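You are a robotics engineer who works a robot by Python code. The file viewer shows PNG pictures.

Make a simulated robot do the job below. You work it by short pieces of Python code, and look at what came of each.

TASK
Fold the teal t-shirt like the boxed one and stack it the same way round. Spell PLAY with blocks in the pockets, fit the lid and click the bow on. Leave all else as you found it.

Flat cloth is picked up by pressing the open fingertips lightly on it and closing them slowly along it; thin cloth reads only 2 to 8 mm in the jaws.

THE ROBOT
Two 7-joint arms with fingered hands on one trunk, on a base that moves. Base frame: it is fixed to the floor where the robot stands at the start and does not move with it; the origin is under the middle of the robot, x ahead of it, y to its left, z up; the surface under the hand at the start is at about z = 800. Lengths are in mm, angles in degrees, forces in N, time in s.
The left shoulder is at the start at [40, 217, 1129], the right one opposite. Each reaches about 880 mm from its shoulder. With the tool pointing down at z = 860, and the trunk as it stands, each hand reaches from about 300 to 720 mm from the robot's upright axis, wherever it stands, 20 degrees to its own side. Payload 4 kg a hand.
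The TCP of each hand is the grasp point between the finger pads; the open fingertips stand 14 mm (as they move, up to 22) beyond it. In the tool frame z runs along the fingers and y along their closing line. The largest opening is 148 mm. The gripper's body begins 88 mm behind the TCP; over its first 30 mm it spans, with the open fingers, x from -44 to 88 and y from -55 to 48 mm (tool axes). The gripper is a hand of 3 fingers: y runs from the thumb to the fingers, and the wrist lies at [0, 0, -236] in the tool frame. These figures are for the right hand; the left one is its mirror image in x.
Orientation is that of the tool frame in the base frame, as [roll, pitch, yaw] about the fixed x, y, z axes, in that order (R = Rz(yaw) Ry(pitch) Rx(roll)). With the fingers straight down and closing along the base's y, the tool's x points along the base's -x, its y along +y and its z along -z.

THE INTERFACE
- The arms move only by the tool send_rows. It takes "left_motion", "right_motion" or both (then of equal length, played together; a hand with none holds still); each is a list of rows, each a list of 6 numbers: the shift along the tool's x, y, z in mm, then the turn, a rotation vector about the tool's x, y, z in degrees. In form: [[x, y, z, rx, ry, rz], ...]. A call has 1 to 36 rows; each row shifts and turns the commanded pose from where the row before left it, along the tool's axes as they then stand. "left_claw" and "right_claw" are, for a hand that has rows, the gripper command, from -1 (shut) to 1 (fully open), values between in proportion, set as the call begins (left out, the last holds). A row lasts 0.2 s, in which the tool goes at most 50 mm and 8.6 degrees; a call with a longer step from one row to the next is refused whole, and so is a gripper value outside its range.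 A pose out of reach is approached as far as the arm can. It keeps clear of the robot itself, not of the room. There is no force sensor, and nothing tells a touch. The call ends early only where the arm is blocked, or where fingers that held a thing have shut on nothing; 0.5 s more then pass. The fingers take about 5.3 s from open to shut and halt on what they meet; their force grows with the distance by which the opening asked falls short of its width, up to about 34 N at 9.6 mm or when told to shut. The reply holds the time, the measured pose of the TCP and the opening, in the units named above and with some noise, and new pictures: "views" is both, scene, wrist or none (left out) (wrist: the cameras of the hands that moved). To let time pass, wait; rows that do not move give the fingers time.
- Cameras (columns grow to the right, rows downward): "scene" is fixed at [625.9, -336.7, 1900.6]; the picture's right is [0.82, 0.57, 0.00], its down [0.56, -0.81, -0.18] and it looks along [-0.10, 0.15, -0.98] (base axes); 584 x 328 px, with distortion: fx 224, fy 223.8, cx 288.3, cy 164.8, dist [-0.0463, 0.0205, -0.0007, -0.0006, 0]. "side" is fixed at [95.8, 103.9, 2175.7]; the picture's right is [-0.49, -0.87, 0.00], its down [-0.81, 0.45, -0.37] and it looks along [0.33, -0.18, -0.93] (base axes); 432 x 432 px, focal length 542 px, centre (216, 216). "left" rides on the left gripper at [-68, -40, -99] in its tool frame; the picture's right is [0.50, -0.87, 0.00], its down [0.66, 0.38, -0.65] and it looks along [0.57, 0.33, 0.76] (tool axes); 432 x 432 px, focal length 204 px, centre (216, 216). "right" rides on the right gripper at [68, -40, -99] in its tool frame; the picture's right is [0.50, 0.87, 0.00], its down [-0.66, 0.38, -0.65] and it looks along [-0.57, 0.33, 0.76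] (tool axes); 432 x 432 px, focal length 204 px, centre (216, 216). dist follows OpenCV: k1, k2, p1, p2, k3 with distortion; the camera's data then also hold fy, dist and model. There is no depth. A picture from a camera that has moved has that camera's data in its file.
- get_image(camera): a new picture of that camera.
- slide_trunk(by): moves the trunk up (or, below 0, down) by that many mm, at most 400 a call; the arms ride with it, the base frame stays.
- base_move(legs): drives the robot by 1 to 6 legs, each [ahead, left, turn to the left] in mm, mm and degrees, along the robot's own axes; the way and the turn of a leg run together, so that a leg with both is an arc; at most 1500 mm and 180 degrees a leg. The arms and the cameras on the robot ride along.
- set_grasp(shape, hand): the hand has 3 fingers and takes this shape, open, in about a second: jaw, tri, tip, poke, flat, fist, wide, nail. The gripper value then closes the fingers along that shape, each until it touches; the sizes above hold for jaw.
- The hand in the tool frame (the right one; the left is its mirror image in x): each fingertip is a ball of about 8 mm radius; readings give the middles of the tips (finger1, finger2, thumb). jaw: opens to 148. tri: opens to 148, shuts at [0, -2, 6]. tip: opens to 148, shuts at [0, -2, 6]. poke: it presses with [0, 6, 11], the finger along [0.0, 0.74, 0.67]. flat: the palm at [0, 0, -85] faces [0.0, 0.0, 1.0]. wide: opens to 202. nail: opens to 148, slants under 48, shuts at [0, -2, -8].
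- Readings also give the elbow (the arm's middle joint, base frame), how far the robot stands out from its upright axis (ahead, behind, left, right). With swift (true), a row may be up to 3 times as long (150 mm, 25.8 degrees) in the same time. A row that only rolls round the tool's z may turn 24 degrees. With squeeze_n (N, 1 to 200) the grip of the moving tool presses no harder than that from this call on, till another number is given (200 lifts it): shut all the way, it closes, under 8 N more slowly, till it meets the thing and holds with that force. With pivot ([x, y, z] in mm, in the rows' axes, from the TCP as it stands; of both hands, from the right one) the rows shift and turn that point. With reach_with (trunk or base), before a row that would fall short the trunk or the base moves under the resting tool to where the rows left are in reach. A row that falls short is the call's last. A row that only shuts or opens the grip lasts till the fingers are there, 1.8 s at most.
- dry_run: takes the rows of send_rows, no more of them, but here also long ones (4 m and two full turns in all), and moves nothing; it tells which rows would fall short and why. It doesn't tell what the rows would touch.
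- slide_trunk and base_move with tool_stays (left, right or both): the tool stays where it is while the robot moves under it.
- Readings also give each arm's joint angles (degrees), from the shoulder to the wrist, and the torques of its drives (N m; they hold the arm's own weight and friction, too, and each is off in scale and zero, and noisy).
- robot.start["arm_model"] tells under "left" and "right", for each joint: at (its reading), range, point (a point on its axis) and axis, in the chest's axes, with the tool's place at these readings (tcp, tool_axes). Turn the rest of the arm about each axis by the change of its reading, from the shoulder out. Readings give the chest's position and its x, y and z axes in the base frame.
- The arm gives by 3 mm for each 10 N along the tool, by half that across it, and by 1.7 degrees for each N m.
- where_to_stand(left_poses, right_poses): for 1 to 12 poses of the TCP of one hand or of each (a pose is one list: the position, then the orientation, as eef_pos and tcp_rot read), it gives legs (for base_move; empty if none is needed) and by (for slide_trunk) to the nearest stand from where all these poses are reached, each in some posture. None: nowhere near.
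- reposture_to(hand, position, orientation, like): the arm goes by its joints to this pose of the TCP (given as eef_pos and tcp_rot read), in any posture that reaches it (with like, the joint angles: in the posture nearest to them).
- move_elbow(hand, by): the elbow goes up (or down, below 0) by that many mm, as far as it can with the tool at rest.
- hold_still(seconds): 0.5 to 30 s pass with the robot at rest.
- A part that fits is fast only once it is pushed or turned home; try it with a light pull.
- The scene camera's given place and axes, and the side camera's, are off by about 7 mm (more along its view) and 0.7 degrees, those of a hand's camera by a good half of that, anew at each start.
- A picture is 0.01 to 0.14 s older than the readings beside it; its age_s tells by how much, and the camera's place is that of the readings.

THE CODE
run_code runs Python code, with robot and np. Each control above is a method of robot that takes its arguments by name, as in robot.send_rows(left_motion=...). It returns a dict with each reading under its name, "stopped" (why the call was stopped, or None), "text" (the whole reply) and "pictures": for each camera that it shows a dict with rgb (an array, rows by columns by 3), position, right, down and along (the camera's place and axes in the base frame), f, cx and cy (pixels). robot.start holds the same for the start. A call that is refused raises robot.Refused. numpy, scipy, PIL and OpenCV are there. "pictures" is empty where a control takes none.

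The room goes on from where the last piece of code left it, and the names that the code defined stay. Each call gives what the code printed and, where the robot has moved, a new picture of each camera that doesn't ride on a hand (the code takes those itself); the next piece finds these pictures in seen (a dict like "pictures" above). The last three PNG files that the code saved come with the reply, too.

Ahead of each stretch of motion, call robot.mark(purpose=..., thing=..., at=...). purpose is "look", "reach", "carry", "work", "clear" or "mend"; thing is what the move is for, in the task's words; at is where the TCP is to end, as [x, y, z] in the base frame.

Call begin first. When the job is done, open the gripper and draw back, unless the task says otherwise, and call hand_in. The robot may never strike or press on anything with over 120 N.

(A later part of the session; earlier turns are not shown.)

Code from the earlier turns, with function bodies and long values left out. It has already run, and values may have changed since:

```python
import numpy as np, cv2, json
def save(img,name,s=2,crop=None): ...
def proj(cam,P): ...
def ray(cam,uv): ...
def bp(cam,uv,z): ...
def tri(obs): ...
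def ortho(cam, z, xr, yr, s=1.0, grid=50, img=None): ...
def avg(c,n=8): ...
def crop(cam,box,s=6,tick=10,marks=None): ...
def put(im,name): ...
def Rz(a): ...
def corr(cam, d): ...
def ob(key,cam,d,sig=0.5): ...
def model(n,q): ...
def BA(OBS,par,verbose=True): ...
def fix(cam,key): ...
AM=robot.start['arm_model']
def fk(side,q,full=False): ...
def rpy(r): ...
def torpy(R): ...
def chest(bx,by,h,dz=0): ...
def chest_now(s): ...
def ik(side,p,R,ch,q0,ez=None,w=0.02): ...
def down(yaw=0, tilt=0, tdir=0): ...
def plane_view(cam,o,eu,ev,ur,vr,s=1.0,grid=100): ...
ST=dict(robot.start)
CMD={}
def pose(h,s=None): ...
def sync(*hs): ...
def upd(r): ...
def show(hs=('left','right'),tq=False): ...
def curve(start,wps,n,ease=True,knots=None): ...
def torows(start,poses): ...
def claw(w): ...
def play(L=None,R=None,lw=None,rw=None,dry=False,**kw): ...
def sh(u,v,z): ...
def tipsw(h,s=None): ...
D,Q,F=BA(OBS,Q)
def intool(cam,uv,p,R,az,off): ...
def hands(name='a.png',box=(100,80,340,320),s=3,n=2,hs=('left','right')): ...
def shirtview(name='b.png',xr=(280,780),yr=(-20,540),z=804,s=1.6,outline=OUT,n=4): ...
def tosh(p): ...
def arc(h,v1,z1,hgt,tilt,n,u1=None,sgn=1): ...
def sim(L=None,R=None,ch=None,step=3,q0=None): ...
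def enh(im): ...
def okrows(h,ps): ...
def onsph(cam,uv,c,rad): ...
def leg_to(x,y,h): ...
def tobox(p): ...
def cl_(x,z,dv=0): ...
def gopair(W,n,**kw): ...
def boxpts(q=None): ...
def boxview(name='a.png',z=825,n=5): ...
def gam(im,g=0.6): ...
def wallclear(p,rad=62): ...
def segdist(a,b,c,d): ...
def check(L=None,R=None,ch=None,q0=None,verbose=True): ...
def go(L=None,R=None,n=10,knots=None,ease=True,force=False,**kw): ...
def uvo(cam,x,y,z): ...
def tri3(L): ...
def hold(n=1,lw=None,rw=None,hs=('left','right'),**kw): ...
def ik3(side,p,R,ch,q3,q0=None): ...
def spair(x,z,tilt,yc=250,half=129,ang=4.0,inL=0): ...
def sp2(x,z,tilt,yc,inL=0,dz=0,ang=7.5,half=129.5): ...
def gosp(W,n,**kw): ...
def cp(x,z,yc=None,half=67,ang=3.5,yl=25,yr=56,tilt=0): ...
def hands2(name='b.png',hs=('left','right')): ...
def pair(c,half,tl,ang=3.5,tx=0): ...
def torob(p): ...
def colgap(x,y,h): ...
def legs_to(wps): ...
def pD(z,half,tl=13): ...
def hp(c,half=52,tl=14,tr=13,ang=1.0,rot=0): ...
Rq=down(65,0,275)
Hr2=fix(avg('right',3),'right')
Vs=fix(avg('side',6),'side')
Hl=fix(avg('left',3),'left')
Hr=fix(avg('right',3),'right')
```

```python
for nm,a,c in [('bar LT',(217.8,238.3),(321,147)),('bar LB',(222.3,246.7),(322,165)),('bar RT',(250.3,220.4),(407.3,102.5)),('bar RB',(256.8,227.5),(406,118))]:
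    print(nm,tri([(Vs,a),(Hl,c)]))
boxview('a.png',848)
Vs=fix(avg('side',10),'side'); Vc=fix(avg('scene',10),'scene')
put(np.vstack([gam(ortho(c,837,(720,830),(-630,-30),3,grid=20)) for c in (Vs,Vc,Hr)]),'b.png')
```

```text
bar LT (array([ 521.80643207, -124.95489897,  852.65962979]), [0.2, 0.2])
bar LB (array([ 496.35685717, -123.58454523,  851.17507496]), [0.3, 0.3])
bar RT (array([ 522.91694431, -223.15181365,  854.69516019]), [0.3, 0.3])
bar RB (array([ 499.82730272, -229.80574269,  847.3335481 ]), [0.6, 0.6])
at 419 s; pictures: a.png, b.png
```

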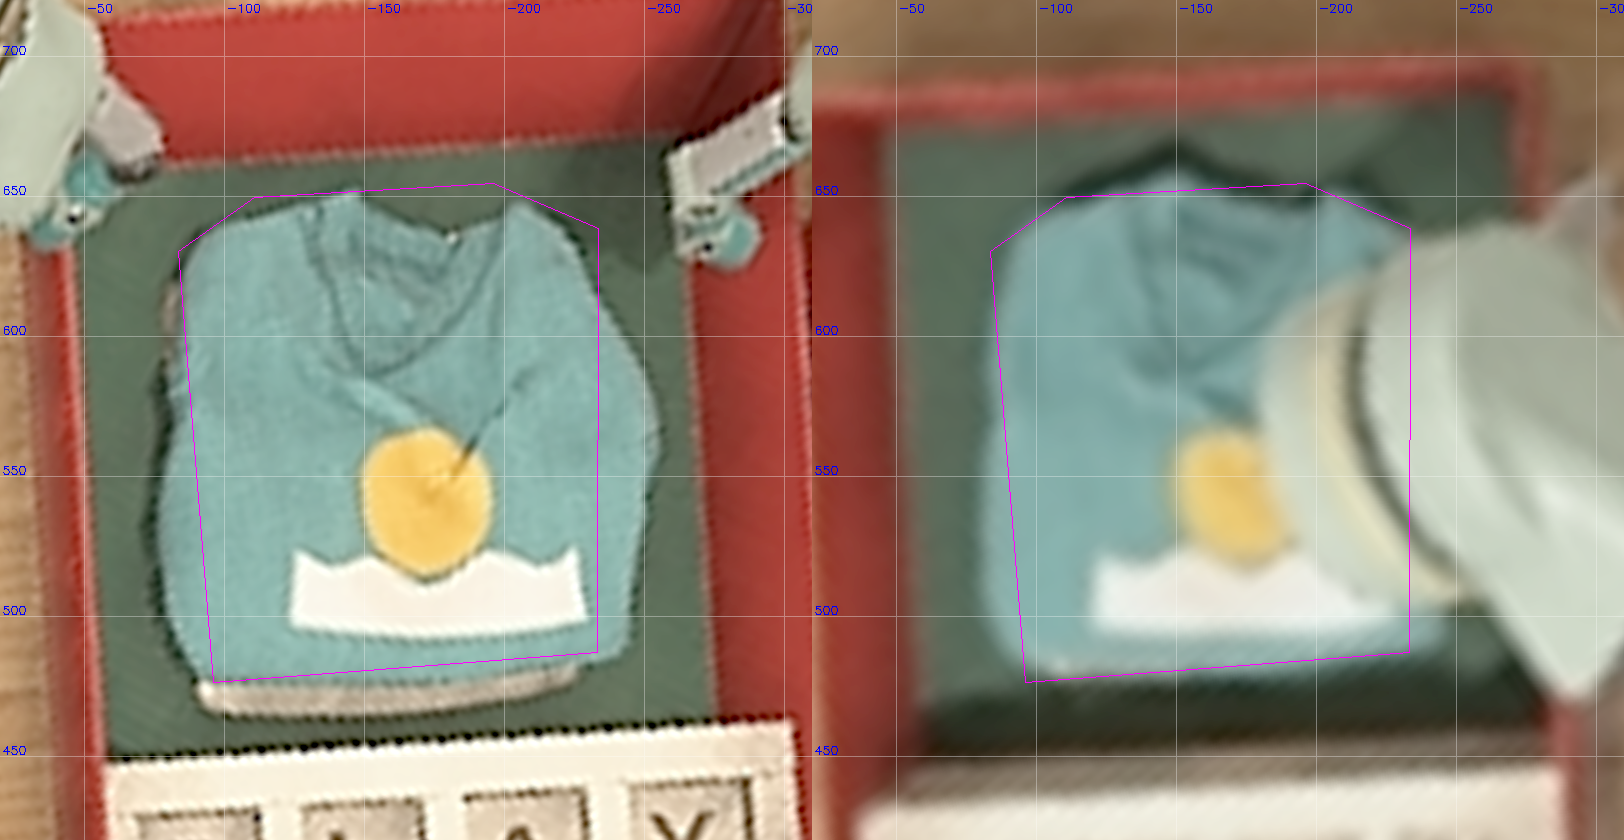

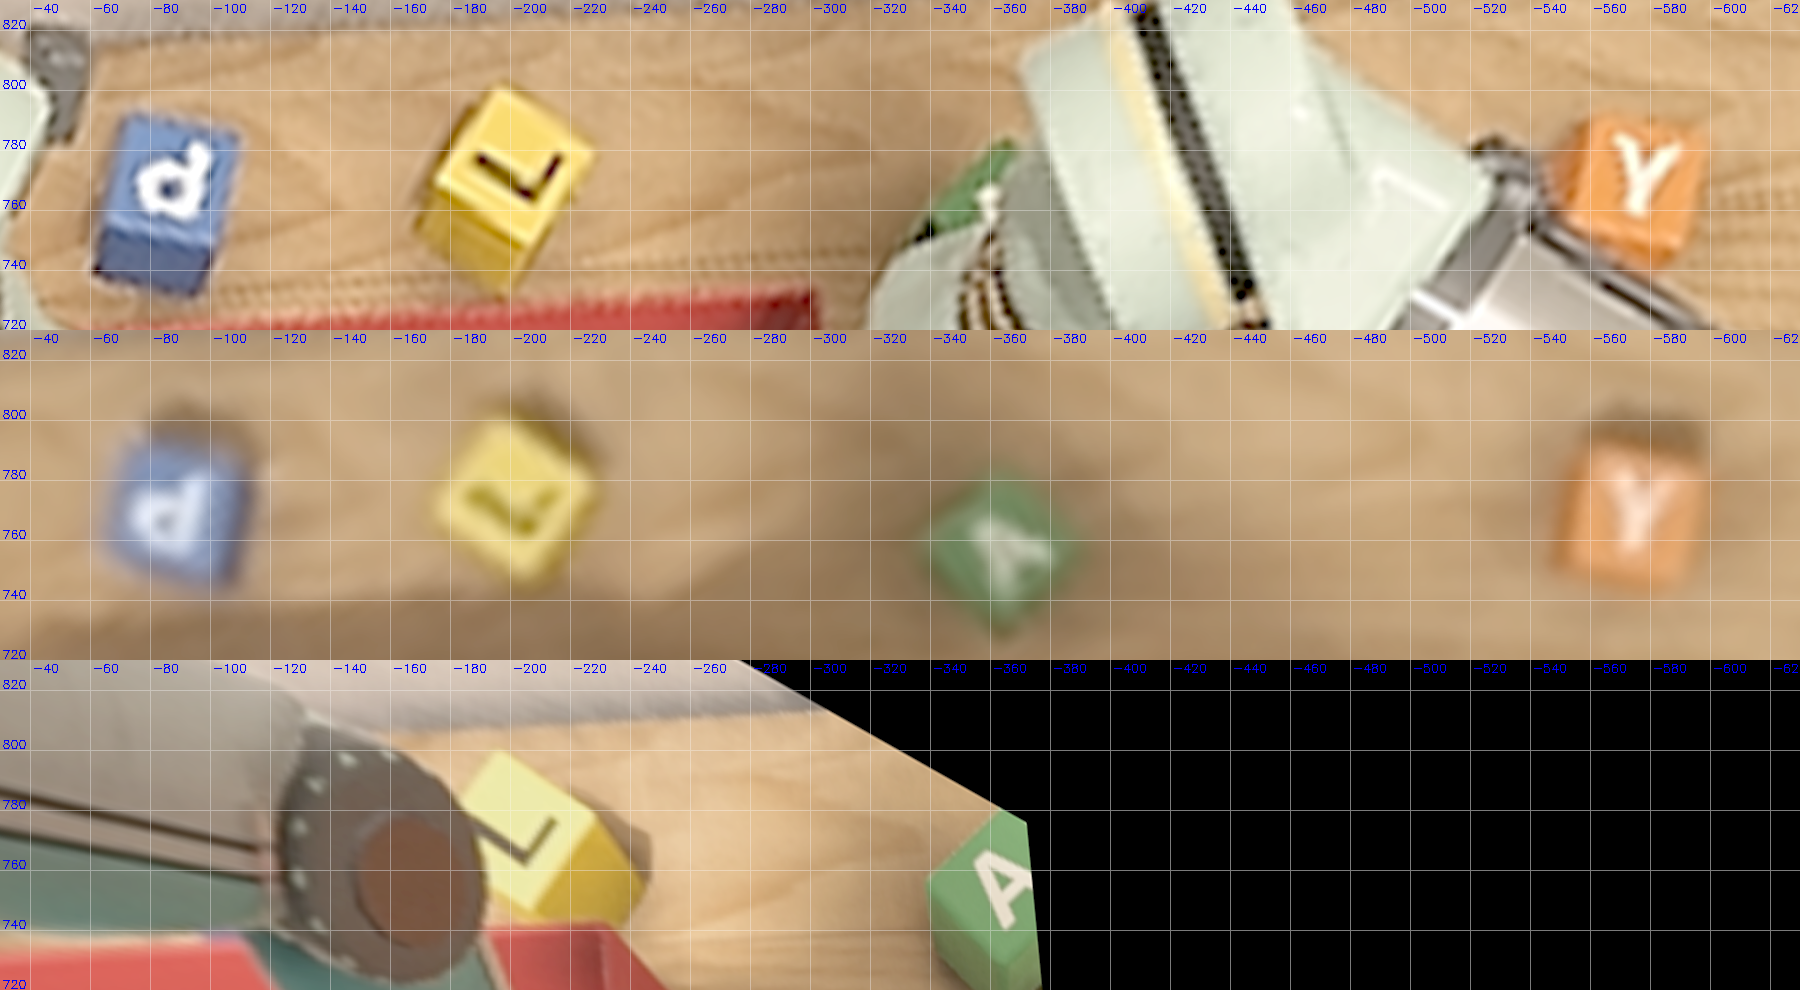

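```python
print('bulge',tri([(Vs,(252,203)),(Hr2,(284,129))]))
def mask_teal(im):
    im=im.astype(float); r,g,b=im[...,0],im[...,1],im[...,2]
    return (b>r+8)&(g>r+15)&(g>95)
for z in (835,845):
    s=2;xr=(450,690);yr=(-275,-62)
    im=ortho(Vs,z,xr,yr,s,grid=0); m=mask_teal(im).astype(np.uint8)
    cs,_=cv2.findContours(m,cv2.RETR_EXTERNAL,cv2.CHAIN_APPROX_NONE); c=max(cs,key=cv2.contourArea)[:,0,:]
    P=np.stack([xr[1]-c[:,1]/s,yr[1]-c[:,0]/s],1)
    U=(Rz(-3.5)[:2,:2]@(P-[524.4,-164]).T).T
    print(z,'u',U[:,0].min().round(),U[:,0].max().round(),'v',U[:,1].min().round(),U[:,1].max().round(),'area',cv2.contourArea(P.astype(np.float32)))
    for u in range(-30,120,20):
        k=np.abs(U[:,0]-u)<1; print('   u',u,U[k,1].min().round(),U[k,1].max().round())
C=np.array([(476,-96),(487,-233),(638,-234),(655,-196),(650,-111),(630,-84)],float)
print((Rz(-3.5)[:2,:2]@(C-[524.4,-164]).T).T.round(),cv2.contourArea(C.astype(np.float32)))
```

```text
bulge (array([ 573.89627794, -254.90173105,  832.30796073]), [4.3, 4.3])
835 u -44.0 134.0 v -96.0 85.0 area 26619.25
   u -30 -83.0 78.0
   u -10 -86.0 84.0
   u 10 -91.0 85.0
   u 30 -96.0 82.0
   u 50 -95.0 77.0
   u 70 -88.0 76.0
   u 90 -79.0 71.0
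   u 110 -70.0 69.0
845 u -47.0 130.0 v -93.0 86.0 area 26217.5
   u -30 -80.0 80.0
   u -10 -84.0 85.0
   u 10 -88.0 86.0
   u 30 -93.0 83.0
   u 50 -91.0 77.0
   u 70 -84.0 76.0
   u 90 -74.0 72.0
   u 110 -65.0 68.0
[[-44.  71.]
 [-42. -67.]
 [109. -77.]
 [128. -40.]
 [129.  45.]
 [110.  73.]] 24145.5
at 419 s; pictures: none, as the robot has not moved
```

```python
robot.mark(purpose='work',thing='teal t-shirt, square the right edge',at=[563,-215,853])
go(R=[((566,-236,940),Rq),((564,-234,880),Rq),((564,-233,855),Rq)],n=9,rw=30)
go(R=[((564,-230,852),Rq),((563,-215,853),Rq),((563,-215,885),Rq)],n=8,rw=30,knots=[0.15,0.6,1])
show(('right',))
robot.mark(purpose='clear',thing='teal t-shirt',at=[610,-300,975])
go(R=[((567,-222,945),Rq),((610,-300,975),Rq)],n=7,rw=50)
Vs=fix(avg('side',6),'side'); Hl=fix(avg('left',3),'left'); Hr=fix(avg('right',3),'right')
def tealsize(z=845):
    s=2;xr=(450,690);yr=(-275,-62)
    im=ortho(Vs,z,xr,yr,s,grid=0); m=mask_teal(im).astype(np.uint8)
    cs,_=cv2.findContours(m,cv2.RETR_EXTERNAL,cv2.CHAIN_APPROX_NONE); c=max(cs,key=cv2.contourArea)[:,0,:]
    P=np.stack([xr[1]-c[:,1]/s,yr[1]-c[:,0]/s],1); U=(Rz(-3.5)[:2,:2]@(P-[524.4,-164]).T).T
    print(z,'u',U[:,0].min().round(),U[:,0].max().round(),'v',U[:,1].min().round(),U[:,1].max().round(),'area',cv2.contourArea(P.astype(np.float32)))
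    print([(u,U[np.abs(U[:,0]-u)<1,1].min().round(),U[np.abs(U[:,0]-u)<1,1].max().round()) for u in range(-30,120,20)])
tealsize()
put(np.hstack([gam(crop(Vs,(175,175,275,275),7,10)),gam(crop(Hl,(292,40,432,180),5,10))]),'a.png')
boxview('b.png',848)
```

```text
right [ 562.7 -215.3  883.6] [-179.9, 0.1, -114.9] dev [-0.3 -0.3 -1.4] w 29.3 tips [[20.3, 10.8, 6.4], [-19.9, 11.3, 5.8], [-0.6, -22.6, 5.1]] 
   q [98.8, 50.2, -103.4, 112.2, -117.6, 98.0, 65.1] elb [435.0, -463.0, 1161.0] 
t 423.3 stopped None base [68.6, -41.8, 8.8] chest [75.2, -36.9, 1127.7]
845 u -49.0 130.0 v -86.0 90.0 area 25716.125
[(-30, np.float64(-75.0), np.float64(84.0)), (-10, np.float64(-75.0), np.float64(88.0)), (10, np.float64(-75.0), np.float64(90.0)), (30, np.float64(-85.0), np.float64(87.0)), (50, np.float64(-82.0), np.float64(80.0)), (70, np.float64(-76.0), np.float64(80.0)), (90, np.float64(-69.0), np.float64(76.0)), (110, np.float64(-62.0), np.float64(71.0))]
at 425 s; pictures: scene, side, a.png, b.png
```

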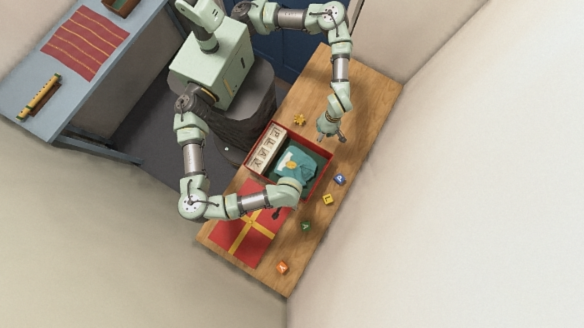

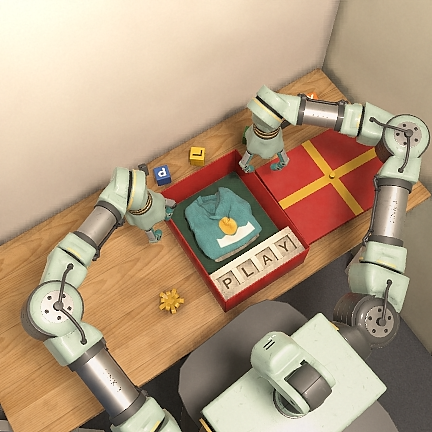

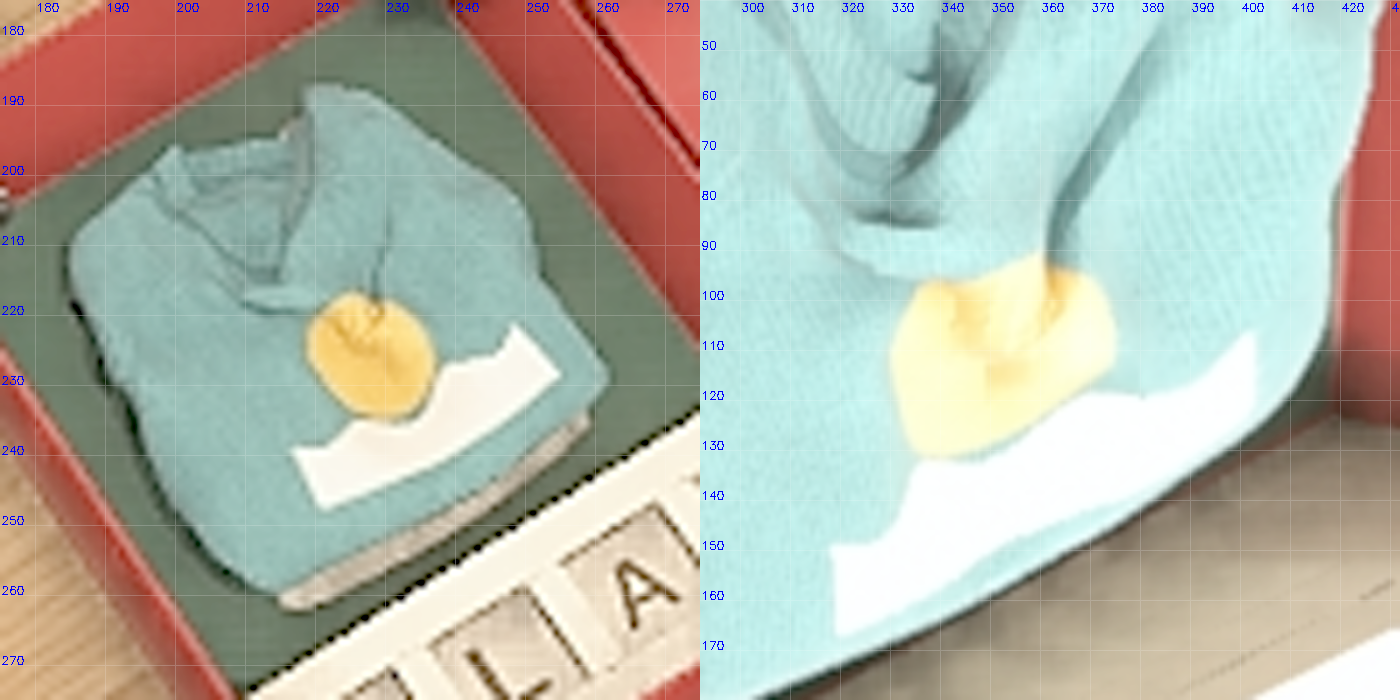

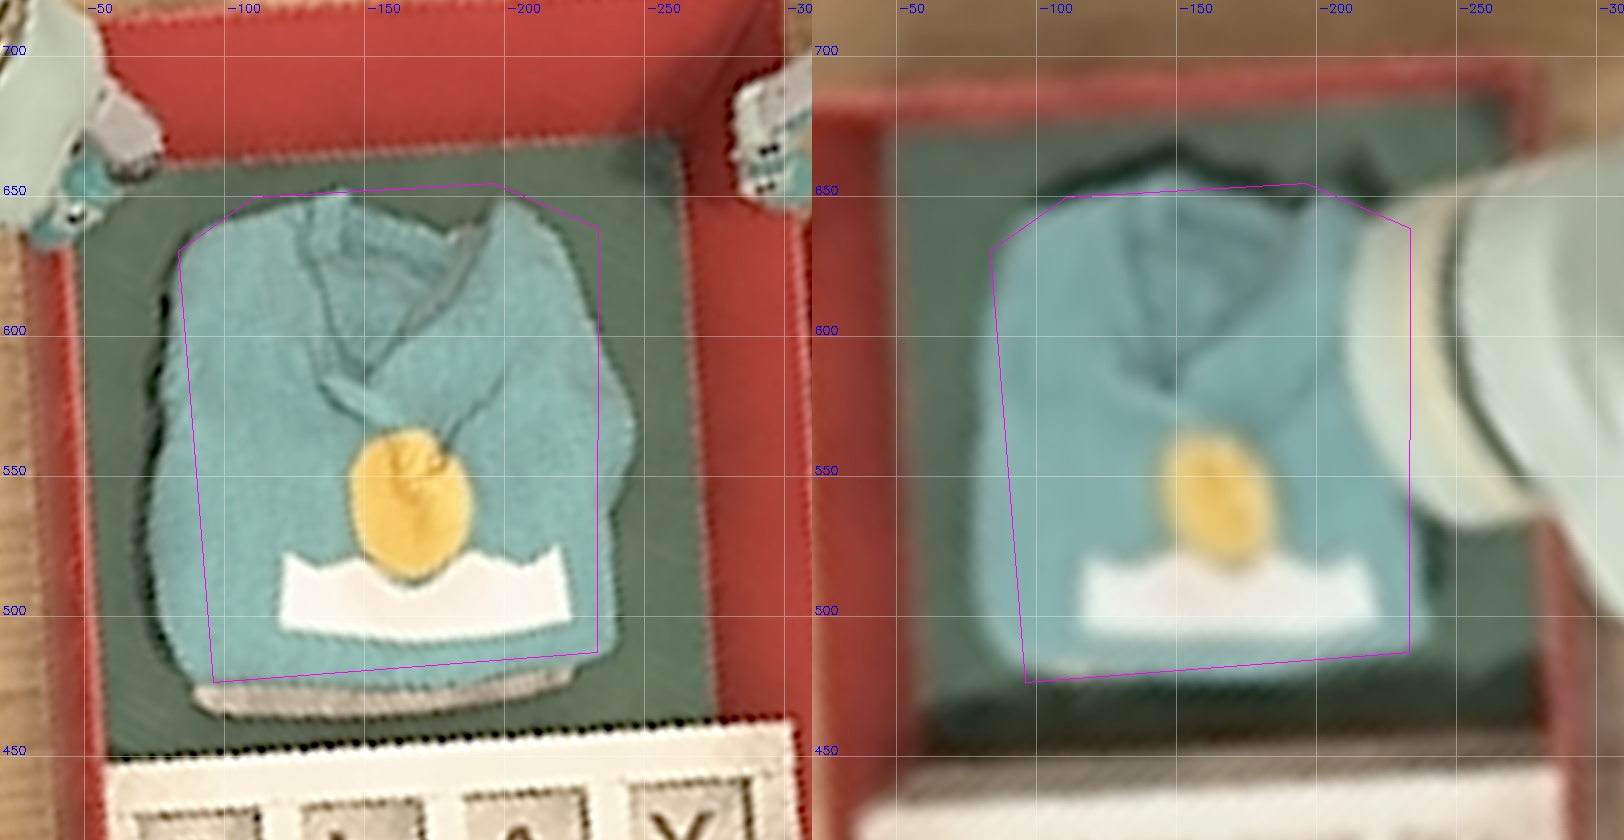

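```python
Vs=fix(avg('side',10),'side'); Vc=fix(avg('scene',10),'scene'); Hl=fix(avg('left',5),'left'); Hr=fix(avg('right',5),'right')
print(Q)
put(np.vstack([ortho(c,885,(350,460),(-300,-30),5,grid=20) for c in (Vs,Hl,Hr)]),'a.png')
pl,pr=hands2('b.png')
```

```text
{'zt': np.float64(800.88066722108), 'bx': np.float64(524.4313015211177), 'by': np.float64(-164.00612036741742), 'ba': np.float64(3.5449794285639578), 'bL': np.float64(326.1015354329654), 'bW': np.float64(246.1119555932802), 'bH': np.float64(119.67689499236498), 'bt': np.float64(3.7908765140137772), 'bf': np.float64(4.674330589143699), 'lx': np.float64(534.6939500309835), 'ly': np.float64(-493.54654960522697), 'la': np.float64(1.9722952884100433), 'lL': np.float64(257.84759059614186), 'lW': np.float64(338.01974485761093), 'lH': np.float64(20.25654821286707), 'rw': np.float64(25.98068865224529), 'pu': np.float64(-119.87113427478167), 'pv': np.float64(-0.29245440811855117), 'pp': np.float64(56.850290763400956), 'ps': np.float64(42.373760087999436), 'pz': np.float64(83.88254349067225)}
at 425 s; pictures: a.png, b.png
```

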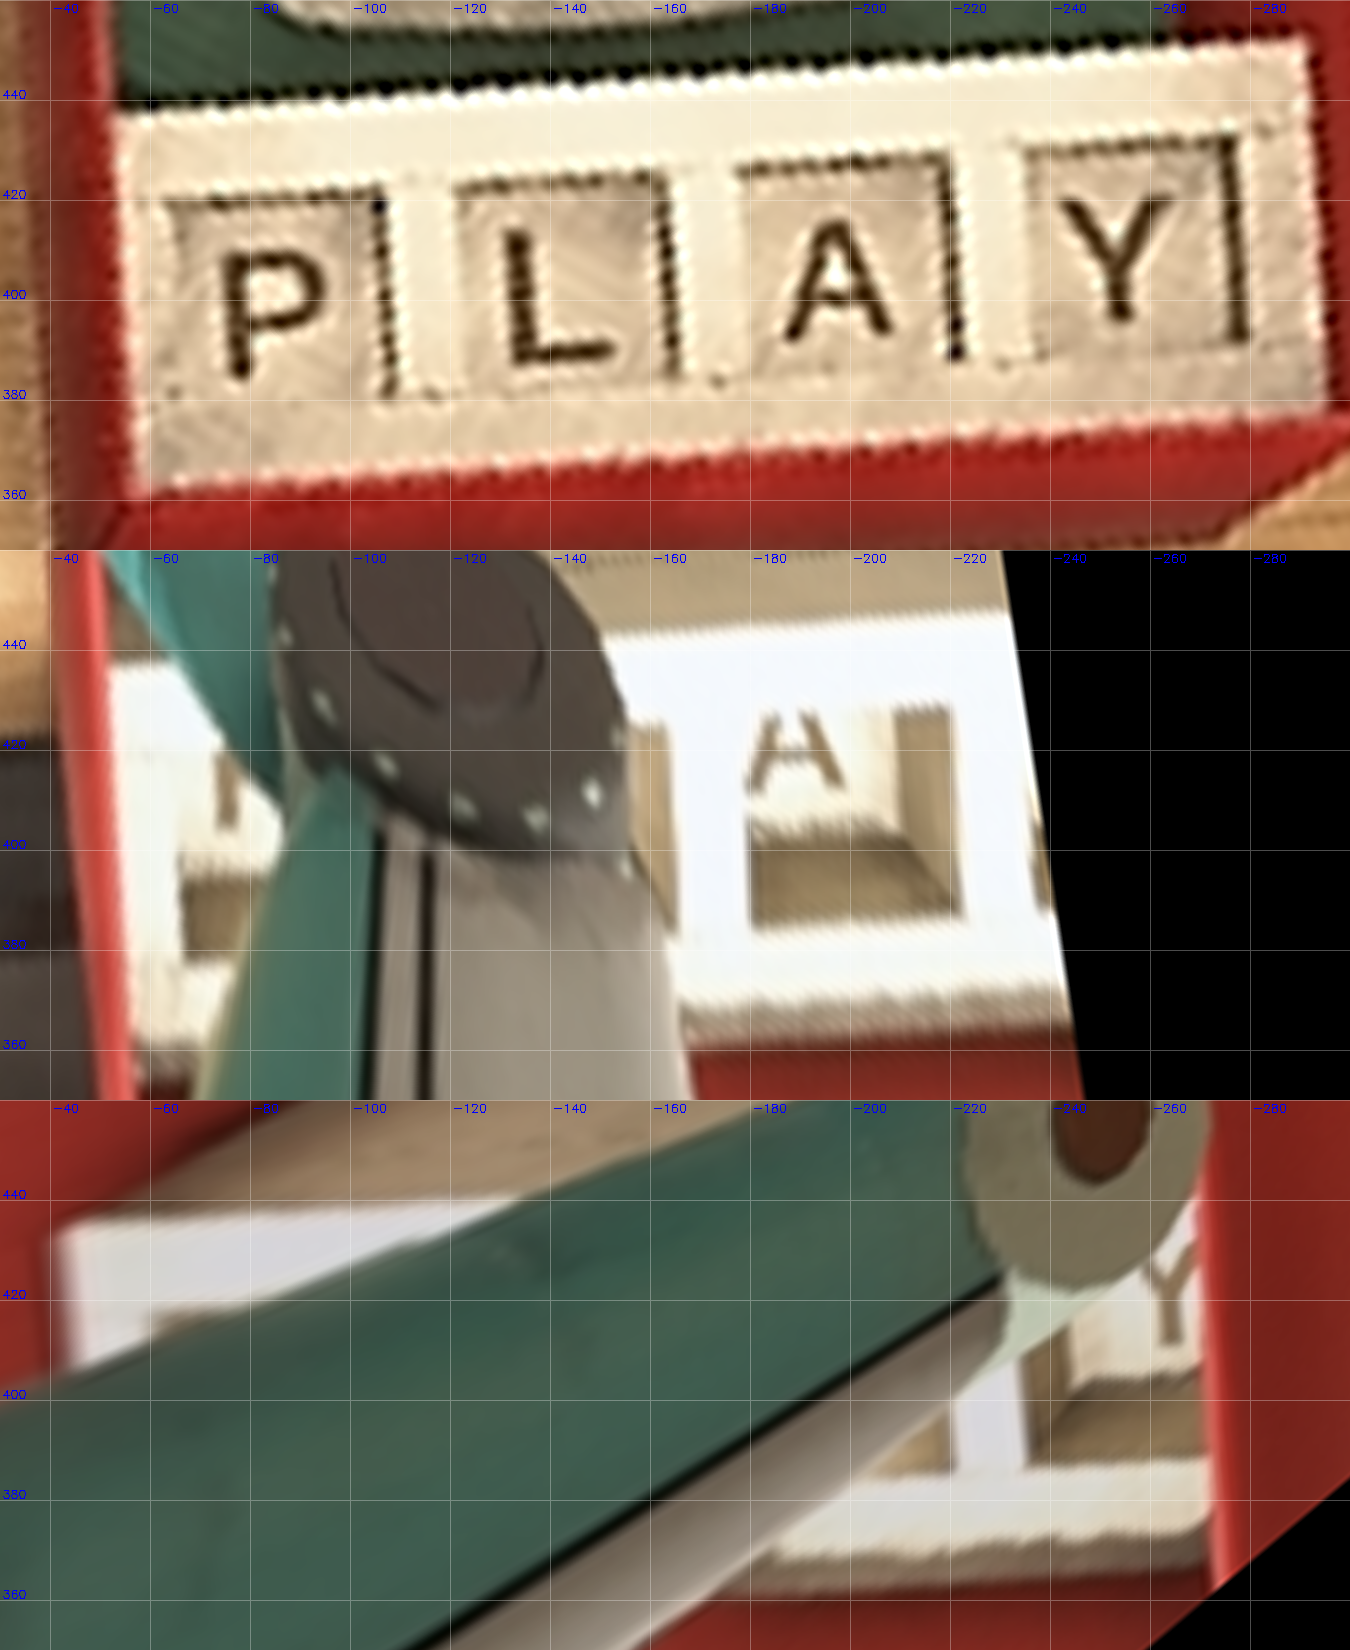

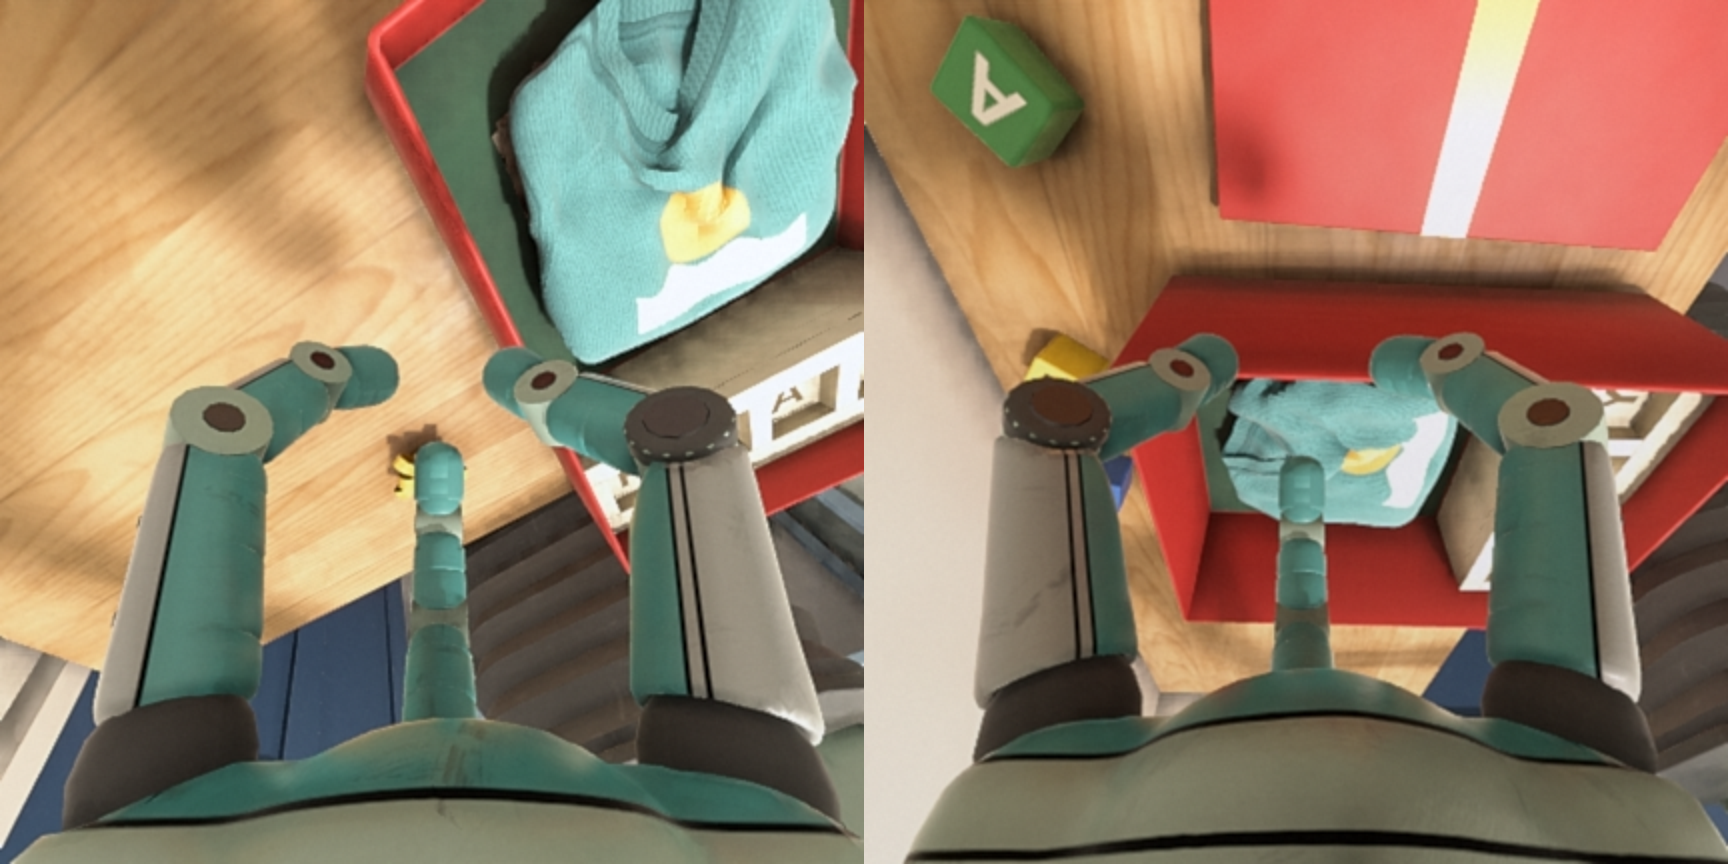

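```python
print(AM['left']['range'])
def pk(i,z=0): 
    p=Rz(Q['ba'])@[Q['pu'],Q['pv']+(1.5-i)*Q['pp'],0]+[Q['bx'],Q['by'],z]; return p
print([pk(i).round(1) for i in range(4)])
def tryst(st,h,poses,q3s=(-95,)):
    ch=chest(*st); q0=None
    for nm,p,R in poses:
        for q3 in q3s:
            q0=np.array(ST[h+'_joint angles'],float)
            best=None
            for q7 in(-120,0,120):
                q0[6]=q7; q,e,pts=ik3(h,p,R,ch,q3,q0)
                if best is None or e<best[1]-0.1: best=(q,e,pts)
            q,e,pts=best; lo,hi=np.array(AM[h]['range']).T; m=np.minimum(q-lo,hi-q)
            print('  ',h[0],nm,'e%.0f m%.0f(j%d)'%(e,m.min(),m.argmin()+1),np.round(q).astype(int).tolist(),'elb',np.round(pts[3]).astype(int).tolist(),'wall%.0f'%wallclear(pts[3]))
for st in [(82,-230,-14),(80,-215,-18)]:
    print(st,'colgap',round(colgap(*st)))
    tryst(st,'left',[('pickP',(769,-86,838),down(168)),('overP',(769,-86,990),down(168)),('putP',pk(0,925),down(3.5)),('pickL',(775,-201,838),down(147)),('overL',(775,-201,990),down(147)),('putL',pk(1,915),down(93.5))])
    tryst(st,'right',[('park',(600,-430,975),down(65))],(-80,-100))
for st in [(74,-170,20),(72,-190,18),(72,-150,24)]:
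    print(st,'colgap',round(colgap(*st)))
    tryst(st,'right',[('pickA',(756,-364,838),down(131.5)),('putA',pk(2,920),down(93.5)),('pickY',(770,-577,838),down(50)),('overY',(770,-577,960),down(50)),('putY',pk(3,925),down(63.5)),('knob',(535,-493,838),down(60)),('lidon',(524,-164,990),down(150)),('lidon',(524,-164,990),down(60))],(-75,-100))
    tryst(st,'left',[('bow',(445,57,830),down(0)),('bowon',(524,-164,965),down(0))])
```

```text
[[-66.0, 170.0], [-23.0, 147.0], [-147.0, 147.0], [2.0, 144.0], [-164.0, 164.0], [-164.0, 164.0], [-172.0, 172.0]]
[array([399.5, -86.6,   0. ]), array([ 403.1, -143.3,    0. ]), array([ 406.6, -200.1,    0. ]), array([ 410.1, -256.8,    0. ])]
(82, -230, -14) colgap 6
   l pickP e0 m45(j5) [86, 32, -95, 54, -119, 100, 84] elb [530, 54, 1107] wall238
   l overP e0 m41(j5) [101, 31, -95, 52, -123, 119, 73] elb [526, 48, 1190] wall241
   l putP e24 m0(j4) [101, 54, -95, 144, -112, 105, -16] elb [470, 182, 1173] wall287
   l pickL e0 m36(j4) [86, 14, -95, 38, -119, 101, 64] elb [538, -56, 1103] wall236
   l overL e0 m32(j4) [100, 13, -95, 34, -123, 119, 52] elb [533, -66, 1190] wall242
   l putL e8 m0(j4) [99, 41, -95, 144, -116, 103, 87] elb [508, 113, 1172] wall256
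   r park e0 m30(j5) [93, 17, -80, 79, -134, 127, 28] elb [396, -612, 1155] wall38
   r park e0 m40(j2) [105, 17, -100, 79, -109, 106, 38] elb [386, -610, 1216] wall41
(80, -215, -18) colgap 4
   l pickP e0 m45(j5) [87, 37, -95, 59, -119, 99, 88] elb [540, 70, 1108] wall227
   l overP e0 m40(j5) [101, 36, -95, 57, -124, 119, 77] elb [536, 65, 1189] wall230
   l putP e30 m0(j4) [101, 55, -95, 144, -111, 106, -13] elb [492, 175, 1172] wall268
   l pickL e0 m42(j4) [86, 20, -95, 44, -119, 100, 68] elb [551, -37, 1105] wall222
   l overL e0 m39(j4) [100, 19, -95, 41, -123, 119, 57] elb [546, -45, 1191] wall228
   l putL e13 m0(j4) [99, 43, -95, 144, -115, 103, 90] elb [527, 105, 1171] wall237
   r park e0 m29(j5) [93, 13, -80, 73, -135, 126, 23] elb [380, -593, 1156] wall59
   r park e0 m36(j2) [104, 13, -100, 73, -108, 106, 32] elb [371, -590, 1214] wall62
(74, -170, 20) colgap 11
   r pickA e0 m28(j5) [76, 48, -75, 66, -136, 111, -40] elb [516, -507, 1075] wall136
   r pickA e0 m47(j3) [89, 48, -100, 66, -115, 96, -33] elb [521, -507, 1120] wall136
   r putA e0 m1(j4) [83, 37, -75, 143, -129, 126, 78] elb [542, -438, 1101] wall204
   r putA e0 m1(j4) [104, 38, -100, 143, -113, 96, 91] elb [535, -444, 1200] wall198
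   r pickY e0 m33(j5) [77, 57, -75, 40, -131, 106, 8] elb [492, -556, 1089] wall89
   r pickY e0 m38(j4) [87, 57, -100, 40, -111, 97, 12] elb [494, -556, 1113] wall89
   r overY e0 m16(j5) [92, 56, -75, 39, -148, 127, -4] elb [496, -553, 1146] wall92
   r overY e0 m37(j4) [101, 57, -100, 39, -125, 117, 3] elb [493, -555, 1170] wall90
   r putY e14 m0(j4) [85, 48, -75, 144, -123, 123, 100] elb [520, -508, 1113] wall136
   r putY e14 m0(j4) [105, 49, -100, 144, -111, 100, 109] elb [512, -513, 1192] wall131
   r knob e0 m23(j4) [64, 89, -75, 121, -125, 97, 53] elb [343, -690, 1121] wall-36
   r knob e0 m23(j4) [88, 89, -100, 121, -125, 96, 53] elb [343, -690, 1123] wall-36
   r lidon e0 m29(j4) [93, 36, -75, 115, -128, 131, -7] elb [544, -433, 1154] wall209
   r lidon e0 m29(j4) [111, 37, -100, 115, -105, 103, 4] elb [525, -443, 1238] wall200
   r lidon e0 m29(j4) [93, 36, -75, 115, -128, 131, 83] elb [544, -433, 1154] wall209
   r lidon e0 m29(j4) [111, 37, -100, 115, -105, 103, 94] elb [525, -443, 1238] wall200
   l bow e0 m31(j4) [84, 28, -95, 113, -129, 103, -56] elb [304, 297, 1094] wall174
   l bowon e0 m14(j2) [104, -9, -95, 80, -107, 103, -55] elb [392, 82, 1214] wall374
(72, -190, 18) colgap 15
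   r pickA e0 m27(j5) [77, 42, -75, 63, -137, 111, -41] elb [517, -508, 1073] wall135
   r pickA e0 m47(j3) [89, 43, -100, 63, -115, 96, -33] elb [521, -508, 1119] wall135
   r putA e0 m5(j4) [83, 31, -75, 139, -131, 128, 76] elb [537, -439, 1096] wall203
   r putA e0 m5(j4) [104, 32, -100, 139, -113, 95, 91] elb [530, -446, 1203] wall197
   r pickY e0 m31(j5) [78, 52, -75, 39, -133, 107, 10] elb [491, -567, 1087] wall78
   r pickY e0 m37(j4) [87, 53, -100, 39, -111, 97, 14] elb [494, -567, 1113] wall78
   r overY e0 m17(j5) [92, 52, -75, 38, -147, 127, -2] elb [495, -564, 1147] wall81
   r overY e0 m36(j4) [101, 52, -100, 38, -123, 116, 5] elb [492, -565, 1171] wall80
   r putY e2 m0(j4) [84, 42, -75, 144, -126, 124, 103] elb [521, -508, 1110] wall135
   r putY e2 m0(j4) [105, 43, -100, 144, -113, 98, 114] elb [512, -514, 1199] wall130
   r knob e0 m23(j4) [66, 83, -75, 121, -128, 101, 54] elb [354, -703, 1107] wall-50
   r knob e0 m23(j4) [89, 83, -100, 121, -125, 96, 57] elb [357, -702, 1123] wall-49
   r lidon e0 m32(j6) [92, 30, -75, 111, -130, 132, -9] elb [539, -433, 1153] wall209
   r lidon e0 m33(j4) [111, 31, -100, 111, -105, 102, 3] elb [520, -443, 1242] wall201
   r lidon e0 m32(j6) [92, 30, -75, 111, -130, 132, 81] elb [539, -433, 1153] wall209
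   r lidon e0 m33(j4) [111, 31, -100, 111, -105, 102, 93] elb [520, -443, 1242] wall201
   l bow e0 m30(j4) [84, 33, -95, 114, -129, 102, -58] elb [296, 292, 1095] wall181
   l bowon e0 m19(j2) [104, -4, -95, 83, -108, 104, -54] elb [395, 84, 1213] wall370
(72, -150, 24) colgap 8
   r pickA e0 m31(j5) [75, 57, -75, 70, -133, 109, -40] elb [515, -505, 1080] wall139
   r pickA e0 m47(j3) [89, 57, -100, 70, -116, 96, -33] elb [519, -504, 1121] wall139
   r putA e14 m0(j4) [83, 45, -75, 144, -125, 124, 77] elb [547, -435, 1106] wall207
   r putA e14 m0(j4) [104, 46, -100, 144, -112, 99, 87] elb [541, -441, 1191] wall202
   r pickY e0 m35(j5) [76, 64, -75, 39, -129, 105, 6] elb [493, -542, 1092] wall103
   r pickY e0 m37(j4) [86, 64, -100, 39, -110, 97, 9] elb [496, -542, 1114] wall103
   r overY e0 m16(j5) [92, 63, -75, 38, -148, 127, -7] elb [498, -539, 1146] wall106
   r overY e0 m36(j4) [103, 63, -100, 38, -127, 118, -1] elb [494, -541, 1167] wall104
   r putY e29 m0(j4) [85, 58, -75, 144, -120, 122, 96] elb [515, -511, 1118] wall133
   r putY e29 m0(j4) [105, 58, -100, 144, -110, 103, 102] elb [509, -516, 1181] wall129
   r knob e0 m24(j4) [60, 98, -75, 120, -121, 90, 51] elb [332, -671, 1147] wall-16
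   r knob e0 m24(j4) [88, 98, -100, 120, -125, 96, 48] elb [328, -673, 1125] wall-18
   r lidon e0 m24(j4) [93, 45, -75, 120, -126, 130, -6] elb [548, -433, 1154] wall209
   r lidon e0 m24(j4) [112, 45, -100, 120, -107, 106, 4] elb [530, -443, 1230] wall200
   r lidon e0 m24(j4) [93, 45, -75, 120, -126, 130, 84] elb [548, -433, 1154] wall209
   r lidon e0 m24(j4) [112, 45, -100, 120, -107, 106, 94] elb [530, -443, 1230] wall200
   l bow e0 m35(j5) [84, 20, -95, 109, -129, 103, -57] elb [303, 296, 1092] wall176
   l bowon e0 m6(j2) [105, -17, -95, 72, -106, 103, -58] elb [377, 73, 1213] wall389
at 425 s; pictures: none, as the robot has not moved
```

```python
def shoulder(h,st):
    ch=chest(*st); a,b,pts,_=fk(h,np.array(ST[h+'_joint angles'])); return ch[1]@pts[1]+ch[0]
def search(h,far,near,ys,hs):
    out=[]
    for dz in(-60,-100,-140):
        for y in ys:
            for hd in hs:
                x=60
                while colgap(x+1,y,hd)>=9: x+=1
                for xx in (x,x-10,x-20):
                    s=shoulder(h,(xx,y,hd,dz))
                    f=max(np.linalg.norm(np.array(p)+[0,0,236]-s) for p in far); n=min(np.linalg.norm(np.array(p)+[0,0,236]-s) for p in near)
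                    out.append((min(640-f,n-237),xx,y,hd,dz,round(f),round(n)))
    out.sort(reverse=True); return out
o=search('left',[(769,-86,838),(775,-201,838),(775,-201,965)],[pk(0,920),pk(1,915)],range(-330,-150,20),range(-24,1,3))
for dz in(-60,-100,-140): print([(round(a[0]),)+a[1:] for a in o if a[4]==dz][:5])
o=search('right',[(756,-364,838),(770,-577,838),(770,-577,900)],[pk(2,918),pk(3,920)],range(-290,-120,20),range(3,28,3))
for dz in(-60,-100,-140): print([(round(a[0]),)+a[1:] for a in o if a[4]==dz][:5])
```

```text
[(14, 61, -330, -18, -60, 626, 251), (12, 73, -330, -15, -60, 625, 249), (11, 85, -330, -12, -60, 624, 248), (11, 72, -310, -15, -60, 629, 250), (11, 84, -310, -12, -60, 628, 248)]
[(16, 57, -310, -24, -100, 622, 253), (15, 68, -310, -21, -100, 621, 252), (15, 67, -290, -21, -100, 625, 252), (15, 58, -330, -24, -100, 619, 252), (15, 83, -330, -15, -100, 625, 256)]
[(22, 77, -310, -24, -140, 615, 259), (21, 76, -290, -24, -140, 619, 261), (21, 78, -330, -24, -140, 612, 258), (19, 79, -330, -21, -140, 621, 264), (18, 68, -330, -24, -140, 622, 265)]
[(63, 77, -290, 27, -60, 574, 300), (60, 79, -290, 24, -60, 580, 310), (56, 67, -290, 27, -60, 584, 307), (55, 78, -270, 24, -60, 585, 297), (53, 81, -290, 21, -60, 587, 319)]
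[(60, 77, -290, 27, -100, 580, 314), (54, 76, -270, 27, -100, 586, 302), (54, 79, -290, 24, -100, 586, 323), (50, 67, -290, 27, -100, 590, 321), (49, 78, -270, 24, -100, 591, 311)]
[(51, 77, -290, 27, -140, 589, 332), (46, 76, -270, 27, -140, 594, 321), (45, 79, -290, 24, -140, 595, 341), (41, 67, -290, 27, -140, 599, 339), (40, 78, -270, 24, -140, 600, 330)]
at 425 s; pictures: none, as the robot has not moved
```

```python
RP=down(48,8,185)
for st in [(74,-205,24),(75,-220,24),(73,-205,28),(74,-220,28)]:
    print(st,'colgap',round(colgap(*st)),shoulder('right',st).round())
    tryst(st,'right',[('pickP',(769,-86,838),RP),('overP',(755,-86,985),RP),('putP',pk(0,925),Rz(195.5)@RP),('pickL',(775,-201,838),down(266.5)),('overL',(765,-201,985),down(266.5)),('putL',pk(1,918),down(213.5)),
      ('pickA',(756,-364,838),down(131.5)),('putA',pk(2,920),down(93.5)),('via',(650,-320,985),down(70)),('pickY',(770,-577,838),down(50)),('putY',pk(3,925),down(63.5))],(-98,))
    tryst(st,'left',[('park',(440,110,960),down(0)),('bow',(445,57,830),down(0))])
```

```text
(74, -205, 24) colgap 9 [ 199. -386. 1129.]
   r pickP e0 m38(j2) [87, 15, -98, 46, -119, 92, 71] elb [553, -297, 1108] wall235
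   r overP e0 m39(j2) [101, 16, -98, 50, -119, 107, 66] elb [550, -308, 1196] wall239
   r putP e0 m26(j4) [102, 18, -98, 118, -103, 95, -61] elb [553, -323, 1198] wall237
   r pickL e0 m12(j7) [87, 28, -98, 51, -116, 98, -160] elb [565, -381, 1112] wall229
   r overL e0 m5(j7) [102, 29, -98, 53, -119, 116, -167] elb [559, -388, 1194] wall235
   r putL e0 m10(j4) [102, 26, -98, 134, -113, 97, -22] elb [559, -372, 1196] wall234
   r pickA e0 m47(j5) [88, 52, -98, 71, -117, 97, -28] elb [535, -530, 1117] wall113
   r putA e0 m2(j4) [102, 36, -98, 142, -114, 98, 96] elb [556, -433, 1193] wall208
   r via e0 m44(j4) [107, 57, -98, 100, -118, 116, 48] elb [514, -562, 1192] wall82
   r pickY e0 m49(j3) [87, 65, -98, 52, -114, 97, 22] elb [495, -601, 1116] wall44
   r putY e13 m0(j4) [103, 46, -98, 144, -112, 101, 116] elb [542, -500, 1189] wall142
   l park e0 m37(j4) [102, 34, -95, 107, -114, 108, -76] elb [235, 300, 1195] wall197
   l bow e0 m35(j4) [85, 27, -95, 109, -128, 102, -64] elb [273, 275, 1095] wall204
(75, -220, 24) colgap 9 [ 200. -401. 1129.]
   r pickP e0 m35(j2) [87, 12, -98, 41, -119, 92, 69] elb [549, -293, 1107] wall239
   r overP e0 m36(j2) [101, 13, -98, 47, -119, 108, 65] elb [547, -305, 1195] wall242
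   r putP e0 m28(j4) [101, 16, -98, 116, -102, 95, -61] elb [551, -324, 1198] wall239
   r pickL e0 m12(j7) [87, 26, -98, 49, -116, 98, -160] elb [565, -381, 1111] wall228
   r overL e0 m6(j7) [101, 26, -98, 51, -119, 116, -166] elb [560, -389, 1194] wall234
   r putL e0 m13(j4) [102, 24, -98, 131, -113, 96, -22] elb [558, -371, 1197] wall234
   r pickA e0 m47(j5) [88, 50, -98, 71, -117, 97, -26] elb [540, -536, 1117] wall107
   r putA e0 m4(j4) [102, 33, -98, 140, -114, 98, 96] elb [559, -431, 1195] wall210
   r via e0 m45(j4) [107, 55, -98, 99, -118, 116, 50] elb [520, -566, 1194] wall78
   r pickY e0 m49(j3) [87, 64, -98, 55, -114, 97, 25] elb [497, -615, 1116] wall30
   r putY e8 m0(j4) [103, 43, -98, 144, -112, 100, 119] elb [548, -497, 1192] wall145
   l park e0 m37(j4) [102, 36, -95, 107, -115, 109, -78] elb [228, 292, 1194] wall208
   l bow e0 m36(j4) [85, 29, -95, 108, -128, 102, -66] elb [265, 268, 1096] wall213
(73, -205, 28) colgap 8 [ 210. -377. 1129.]
   r pickP e0 m44(j5) [87, 22, -98, 53, -120, 92, 75] elb [570, -310, 1111] wall219
   r overP e0 m44(j5) [102, 23, -98, 57, -120, 108, 69] elb [565, -319, 1197] wall224
   r putP e0 m23(j4) [101, 23, -98, 121, -103, 95, -58] elb [565, -317, 1196] wall224
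   r pickL e0 m16(j7) [88, 35, -98, 57, -116, 98, -156] elb [576, -392, 1114] wall218
   r overL e0 m8(j7) [102, 36, -98, 60, -120, 116, -164] elb [570, -399, 1194] wall224
   r putL e0 m7(j4) [102, 30, -98, 137, -114, 97, -20] elb [570, -364, 1194] wall222
   r pickA e0 m46(j5) [88, 58, -98, 75, -118, 97, -26] elb [540, -535, 1118] wall107
   r putA e2 m0(j4) [102, 40, -98, 144, -114, 99, 97] elb [568, -425, 1190] wall216
   r via e0 m41(j4) [108, 63, -98, 103, -120, 118, 48] elb [519, -564, 1186] wall79
   r pickY e0 m49(j3) [87, 71, -98, 56, -114, 96, 23] elb [496, -606, 1117] wall39
   r putY e24 m0(j4) [103, 51, -98, 144, -110, 102, 115] elb [553, -494, 1185] wall148
   l park e0 m41(j4) [102, 29, -95, 103, -114, 107, -78] elb [227, 290, 1197] wall210
   l bow e0 m36(j5) [85, 22, -95, 105, -128, 102, -67] elb [262, 266, 1095] wall217
(74, -220, 28) colgap 8 [ 211. -392. 1129.]
   r pickP e0 m42(j2) [87, 19, -98, 50, -120, 92, 74] elb [567, -308, 1110] wall222
   r overP e0 m43(j2) [101, 20, -98, 54, -120, 108, 69] elb [563, -317, 1197] wall226
   r putP e0 m25(j4) [101, 21, -98, 119, -103, 95, -59] elb [563, -318, 1196] wall226
   r pickL e0 m16(j7) [88, 33, -98, 56, -116, 98, -156] elb [577, -394, 1113] wall217
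   r overL e0 m9(j7) [102, 34, -98, 58, -119, 116, -163] elb [571, -401, 1194] wall223
   r putL e0 m10(j4) [102, 28, -98, 134, -114, 97, -20] elb [570, -363, 1195] wall222
   r pickA e0 m46(j5) [88, 57, -98, 75, -118, 97, -24] elb [545, -542, 1118] wall100
   r putA e0 m1(j4) [102, 37, -98, 143, -114, 98, 99] elb [570, -423, 1192] wall217
   r via e0 m41(j4) [108, 61, -98, 103, -119, 118, 50] elb [526, -568, 1188] wall75
   r pickY e0 m49(j3) [87, 71, -98, 59, -114, 96, 26] elb [497, -620, 1118] wall25
   r putY e19 m0(j4) [103, 48, -98, 144, -111, 101, 118] elb [559, -489, 1188] wall152
   l park e0 m41(j4) [102, 30, -95, 103, -114, 108, -80] elb [220, 282, 1196] wall221
   l bow e0 m36(j5) [85, 24, -95, 104, -128, 102, -69] elb [255, 259, 1096] wall226
at 425 s; pictures: none, as the robot has not moved
```

```python
st=(75,-210,21,-90)
print(colgap(*st[:3])); print(legs_to([st[:3]]))
RP=down(48,9,185)
tryst(st,'right',[('now',*CMD['right']),('pickP',(768,-86,838),RP),('overP',(745,-86,975),RP),('putP',pk(0,930),Rz(195.5)@RP),('pickL',(775,-201,838),down(236.5)),('overL',(762,-201,975),down(236.5)),('putL',pk(1,928),down(183.5)),
      ('pickA',(756,-364,838),down(131.5)),('putA',pk(2,920),down(93.5)),('overA',pk(2,975),down(93.5)),('via',(650,-320,975),down(70)),('pickY',(770,-577,838),down(50)),('overY',(760,-560,900),down(50)),('putY',pk(3,928),down(63.5))],(-98,))
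tryst(st,'left',[('now',*CMD['left']),('park',(440,130,930),down(0)),('bow',(445,57,830),down(0))])
show()
for s_ in [(71,-120,14,0),(75,-210,21,0),(75,-210,21,-90)]:
    ch=chest(*s_)
    for h in('left','right'):
        q,e,pts=ik(h,*CMD[h],ch,np.array(ST[h+'_joint angles'])); print(s_,h,np.round(q),round(e,1),np.round(pts[3]),round(wallclear(pts[3])))
```

```text
11.168639545463027
([[-37.13504228709997, -164.50069447722032, 12.2]], array([15., 15., 16., 16., 16., 17., 17., 17., 17., 17., 16., 16., 16.,
       16., 15., 15., 14., 14., 12., 11.]))
   r now e0 m41(j6) [117, 49, -98, 100, -113, 123, 55] elb [501, -551, 1156] wall93
   r pickP e0 m32(j2) [95, 9, -98, 41, -119, 100, 64] elb [540, -293, 1069] wall248
   r overP e0 m31(j2) [108, 8, -98, 40, -119, 116, 56] elb [522, -289, 1150] wall266
   r putP e0 m34(j4) [116, 14, -98, 110, -86, 96, -71] elb [516, -339, 1196] wall275
   r pickL e0 m34(j7) [96, 22, -98, 45, -117, 109, -138] elb [554, -372, 1071] wall239
   r overL e0 m20(j7) [108, 18, -98, 38, -123, 128, -152] elb [538, -355, 1146] wall254
   r putL e0 m18(j4) [120, 23, -98, 126, -92, 93, -2] elb [514, -396, 1211] wall248
   r pickA e0 m45(j5) [97, 47, -98, 68, -119, 109, -34] elb [530, -529, 1072] wall114
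   r putA e0 m10(j4) [120, 32, -98, 134, -94, 94, 87] elb [515, -454, 1197] wall190
   r overA e0 m15(j4) [128, 33, -98, 129, -86, 97, 80] elb [490, -465, 1239] wall180
   r via e0 m38(j6) [115, 49, -98, 91, -117, 126, 39] elb [504, -550, 1149] wall94
   r pickY e0 m41(j5) [98, 60, -98, 50, -123, 112, 15] elb [492, -603, 1064] wall42
   r overY e0 m35(j5) [105, 60, -98, 54, -129, 123, 13] elb [488, -604, 1091] wall41
   r putY e0 m4(j4) [122, 43, -98, 140, -93, 98, 111] elb [500, -520, 1191] wall125
   l now e0 m34(j2) [110, 11, -95, 64, -100, 112, -89] elb [342, 165, 1161] wall298
   l park e0 m38(j4) [110, 40, -95, 106, -111, 115, -83] elb [223, 305, 1140] wall200
   l bow e0 m32(j4) [97, 32, -95, 112, -118, 105, -64] elb [277, 280, 1079] wall199
left [5.900e+02 8.000e-01 9.744e+02] [-169.9, 0.0, -176.5] dev [ 0.   0.8 -0.6] w 31.1 tips [[-20.6, 11.6, 5.9], [20.8, 12.3, 6.7], [-0.1, -24.7, 6.4]] 
   q [112.3, 7.8, -110.7, 80.9, -83.0, 81.2, -54.0] elb [410.0, 259.0, 1257.0] 
right [ 609.2 -300.9  973. ] [-180.0, 0.1, -114.9] dev [-0.8 -0.9 -2. ] w 49.1 tips [[29.3, 16.1, 5.6], [-28.3, 16.1, 6.1], [0.0, -33.2, 5.7]] 
   q [112.5, 55.7, -107.5, 98.2, -112.5, 108.5, 39.6] elb [400.0, -492.0, 1208.0] 
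t 425.2 stopped None base [68.6, -41.8, 8.8] chest [75.2, -37.3, 1127.5]
(71, -120, 14, 0) left [ 111.   11. -112.   78.  -83.   84.  -65.] 0.0 [ 380.  223. 1252.] 241
(71, -120, 14, 0) right [ 111.   53. -105.  102. -112.  108.   52.] 0.0 [ 452. -530. 1208.] 117
(75, -210, 21, 0) left [ 110.   11. -113.   71.  -82.   88.  -81.] 0.0 [ 342.  169. 1245.] 294
(75, -210, 21, 0) right [ 109.   51. -103.  106. -112.  109.   65.] 0.0 [ 509. -560. 1207.] 84
(75, -210, 21, -90) left [ 118.    9. -112.   64.  -80.  100.  -89.] 0.0 [ 331.  151. 1200.] 314
(75, -210, 21, -90) right [ 120.   48. -103.  100. -109.  119.   56.] 0.0 [ 496. -552. 1168.] 93
at 425 s; pictures: none, as the robot has not moved
```

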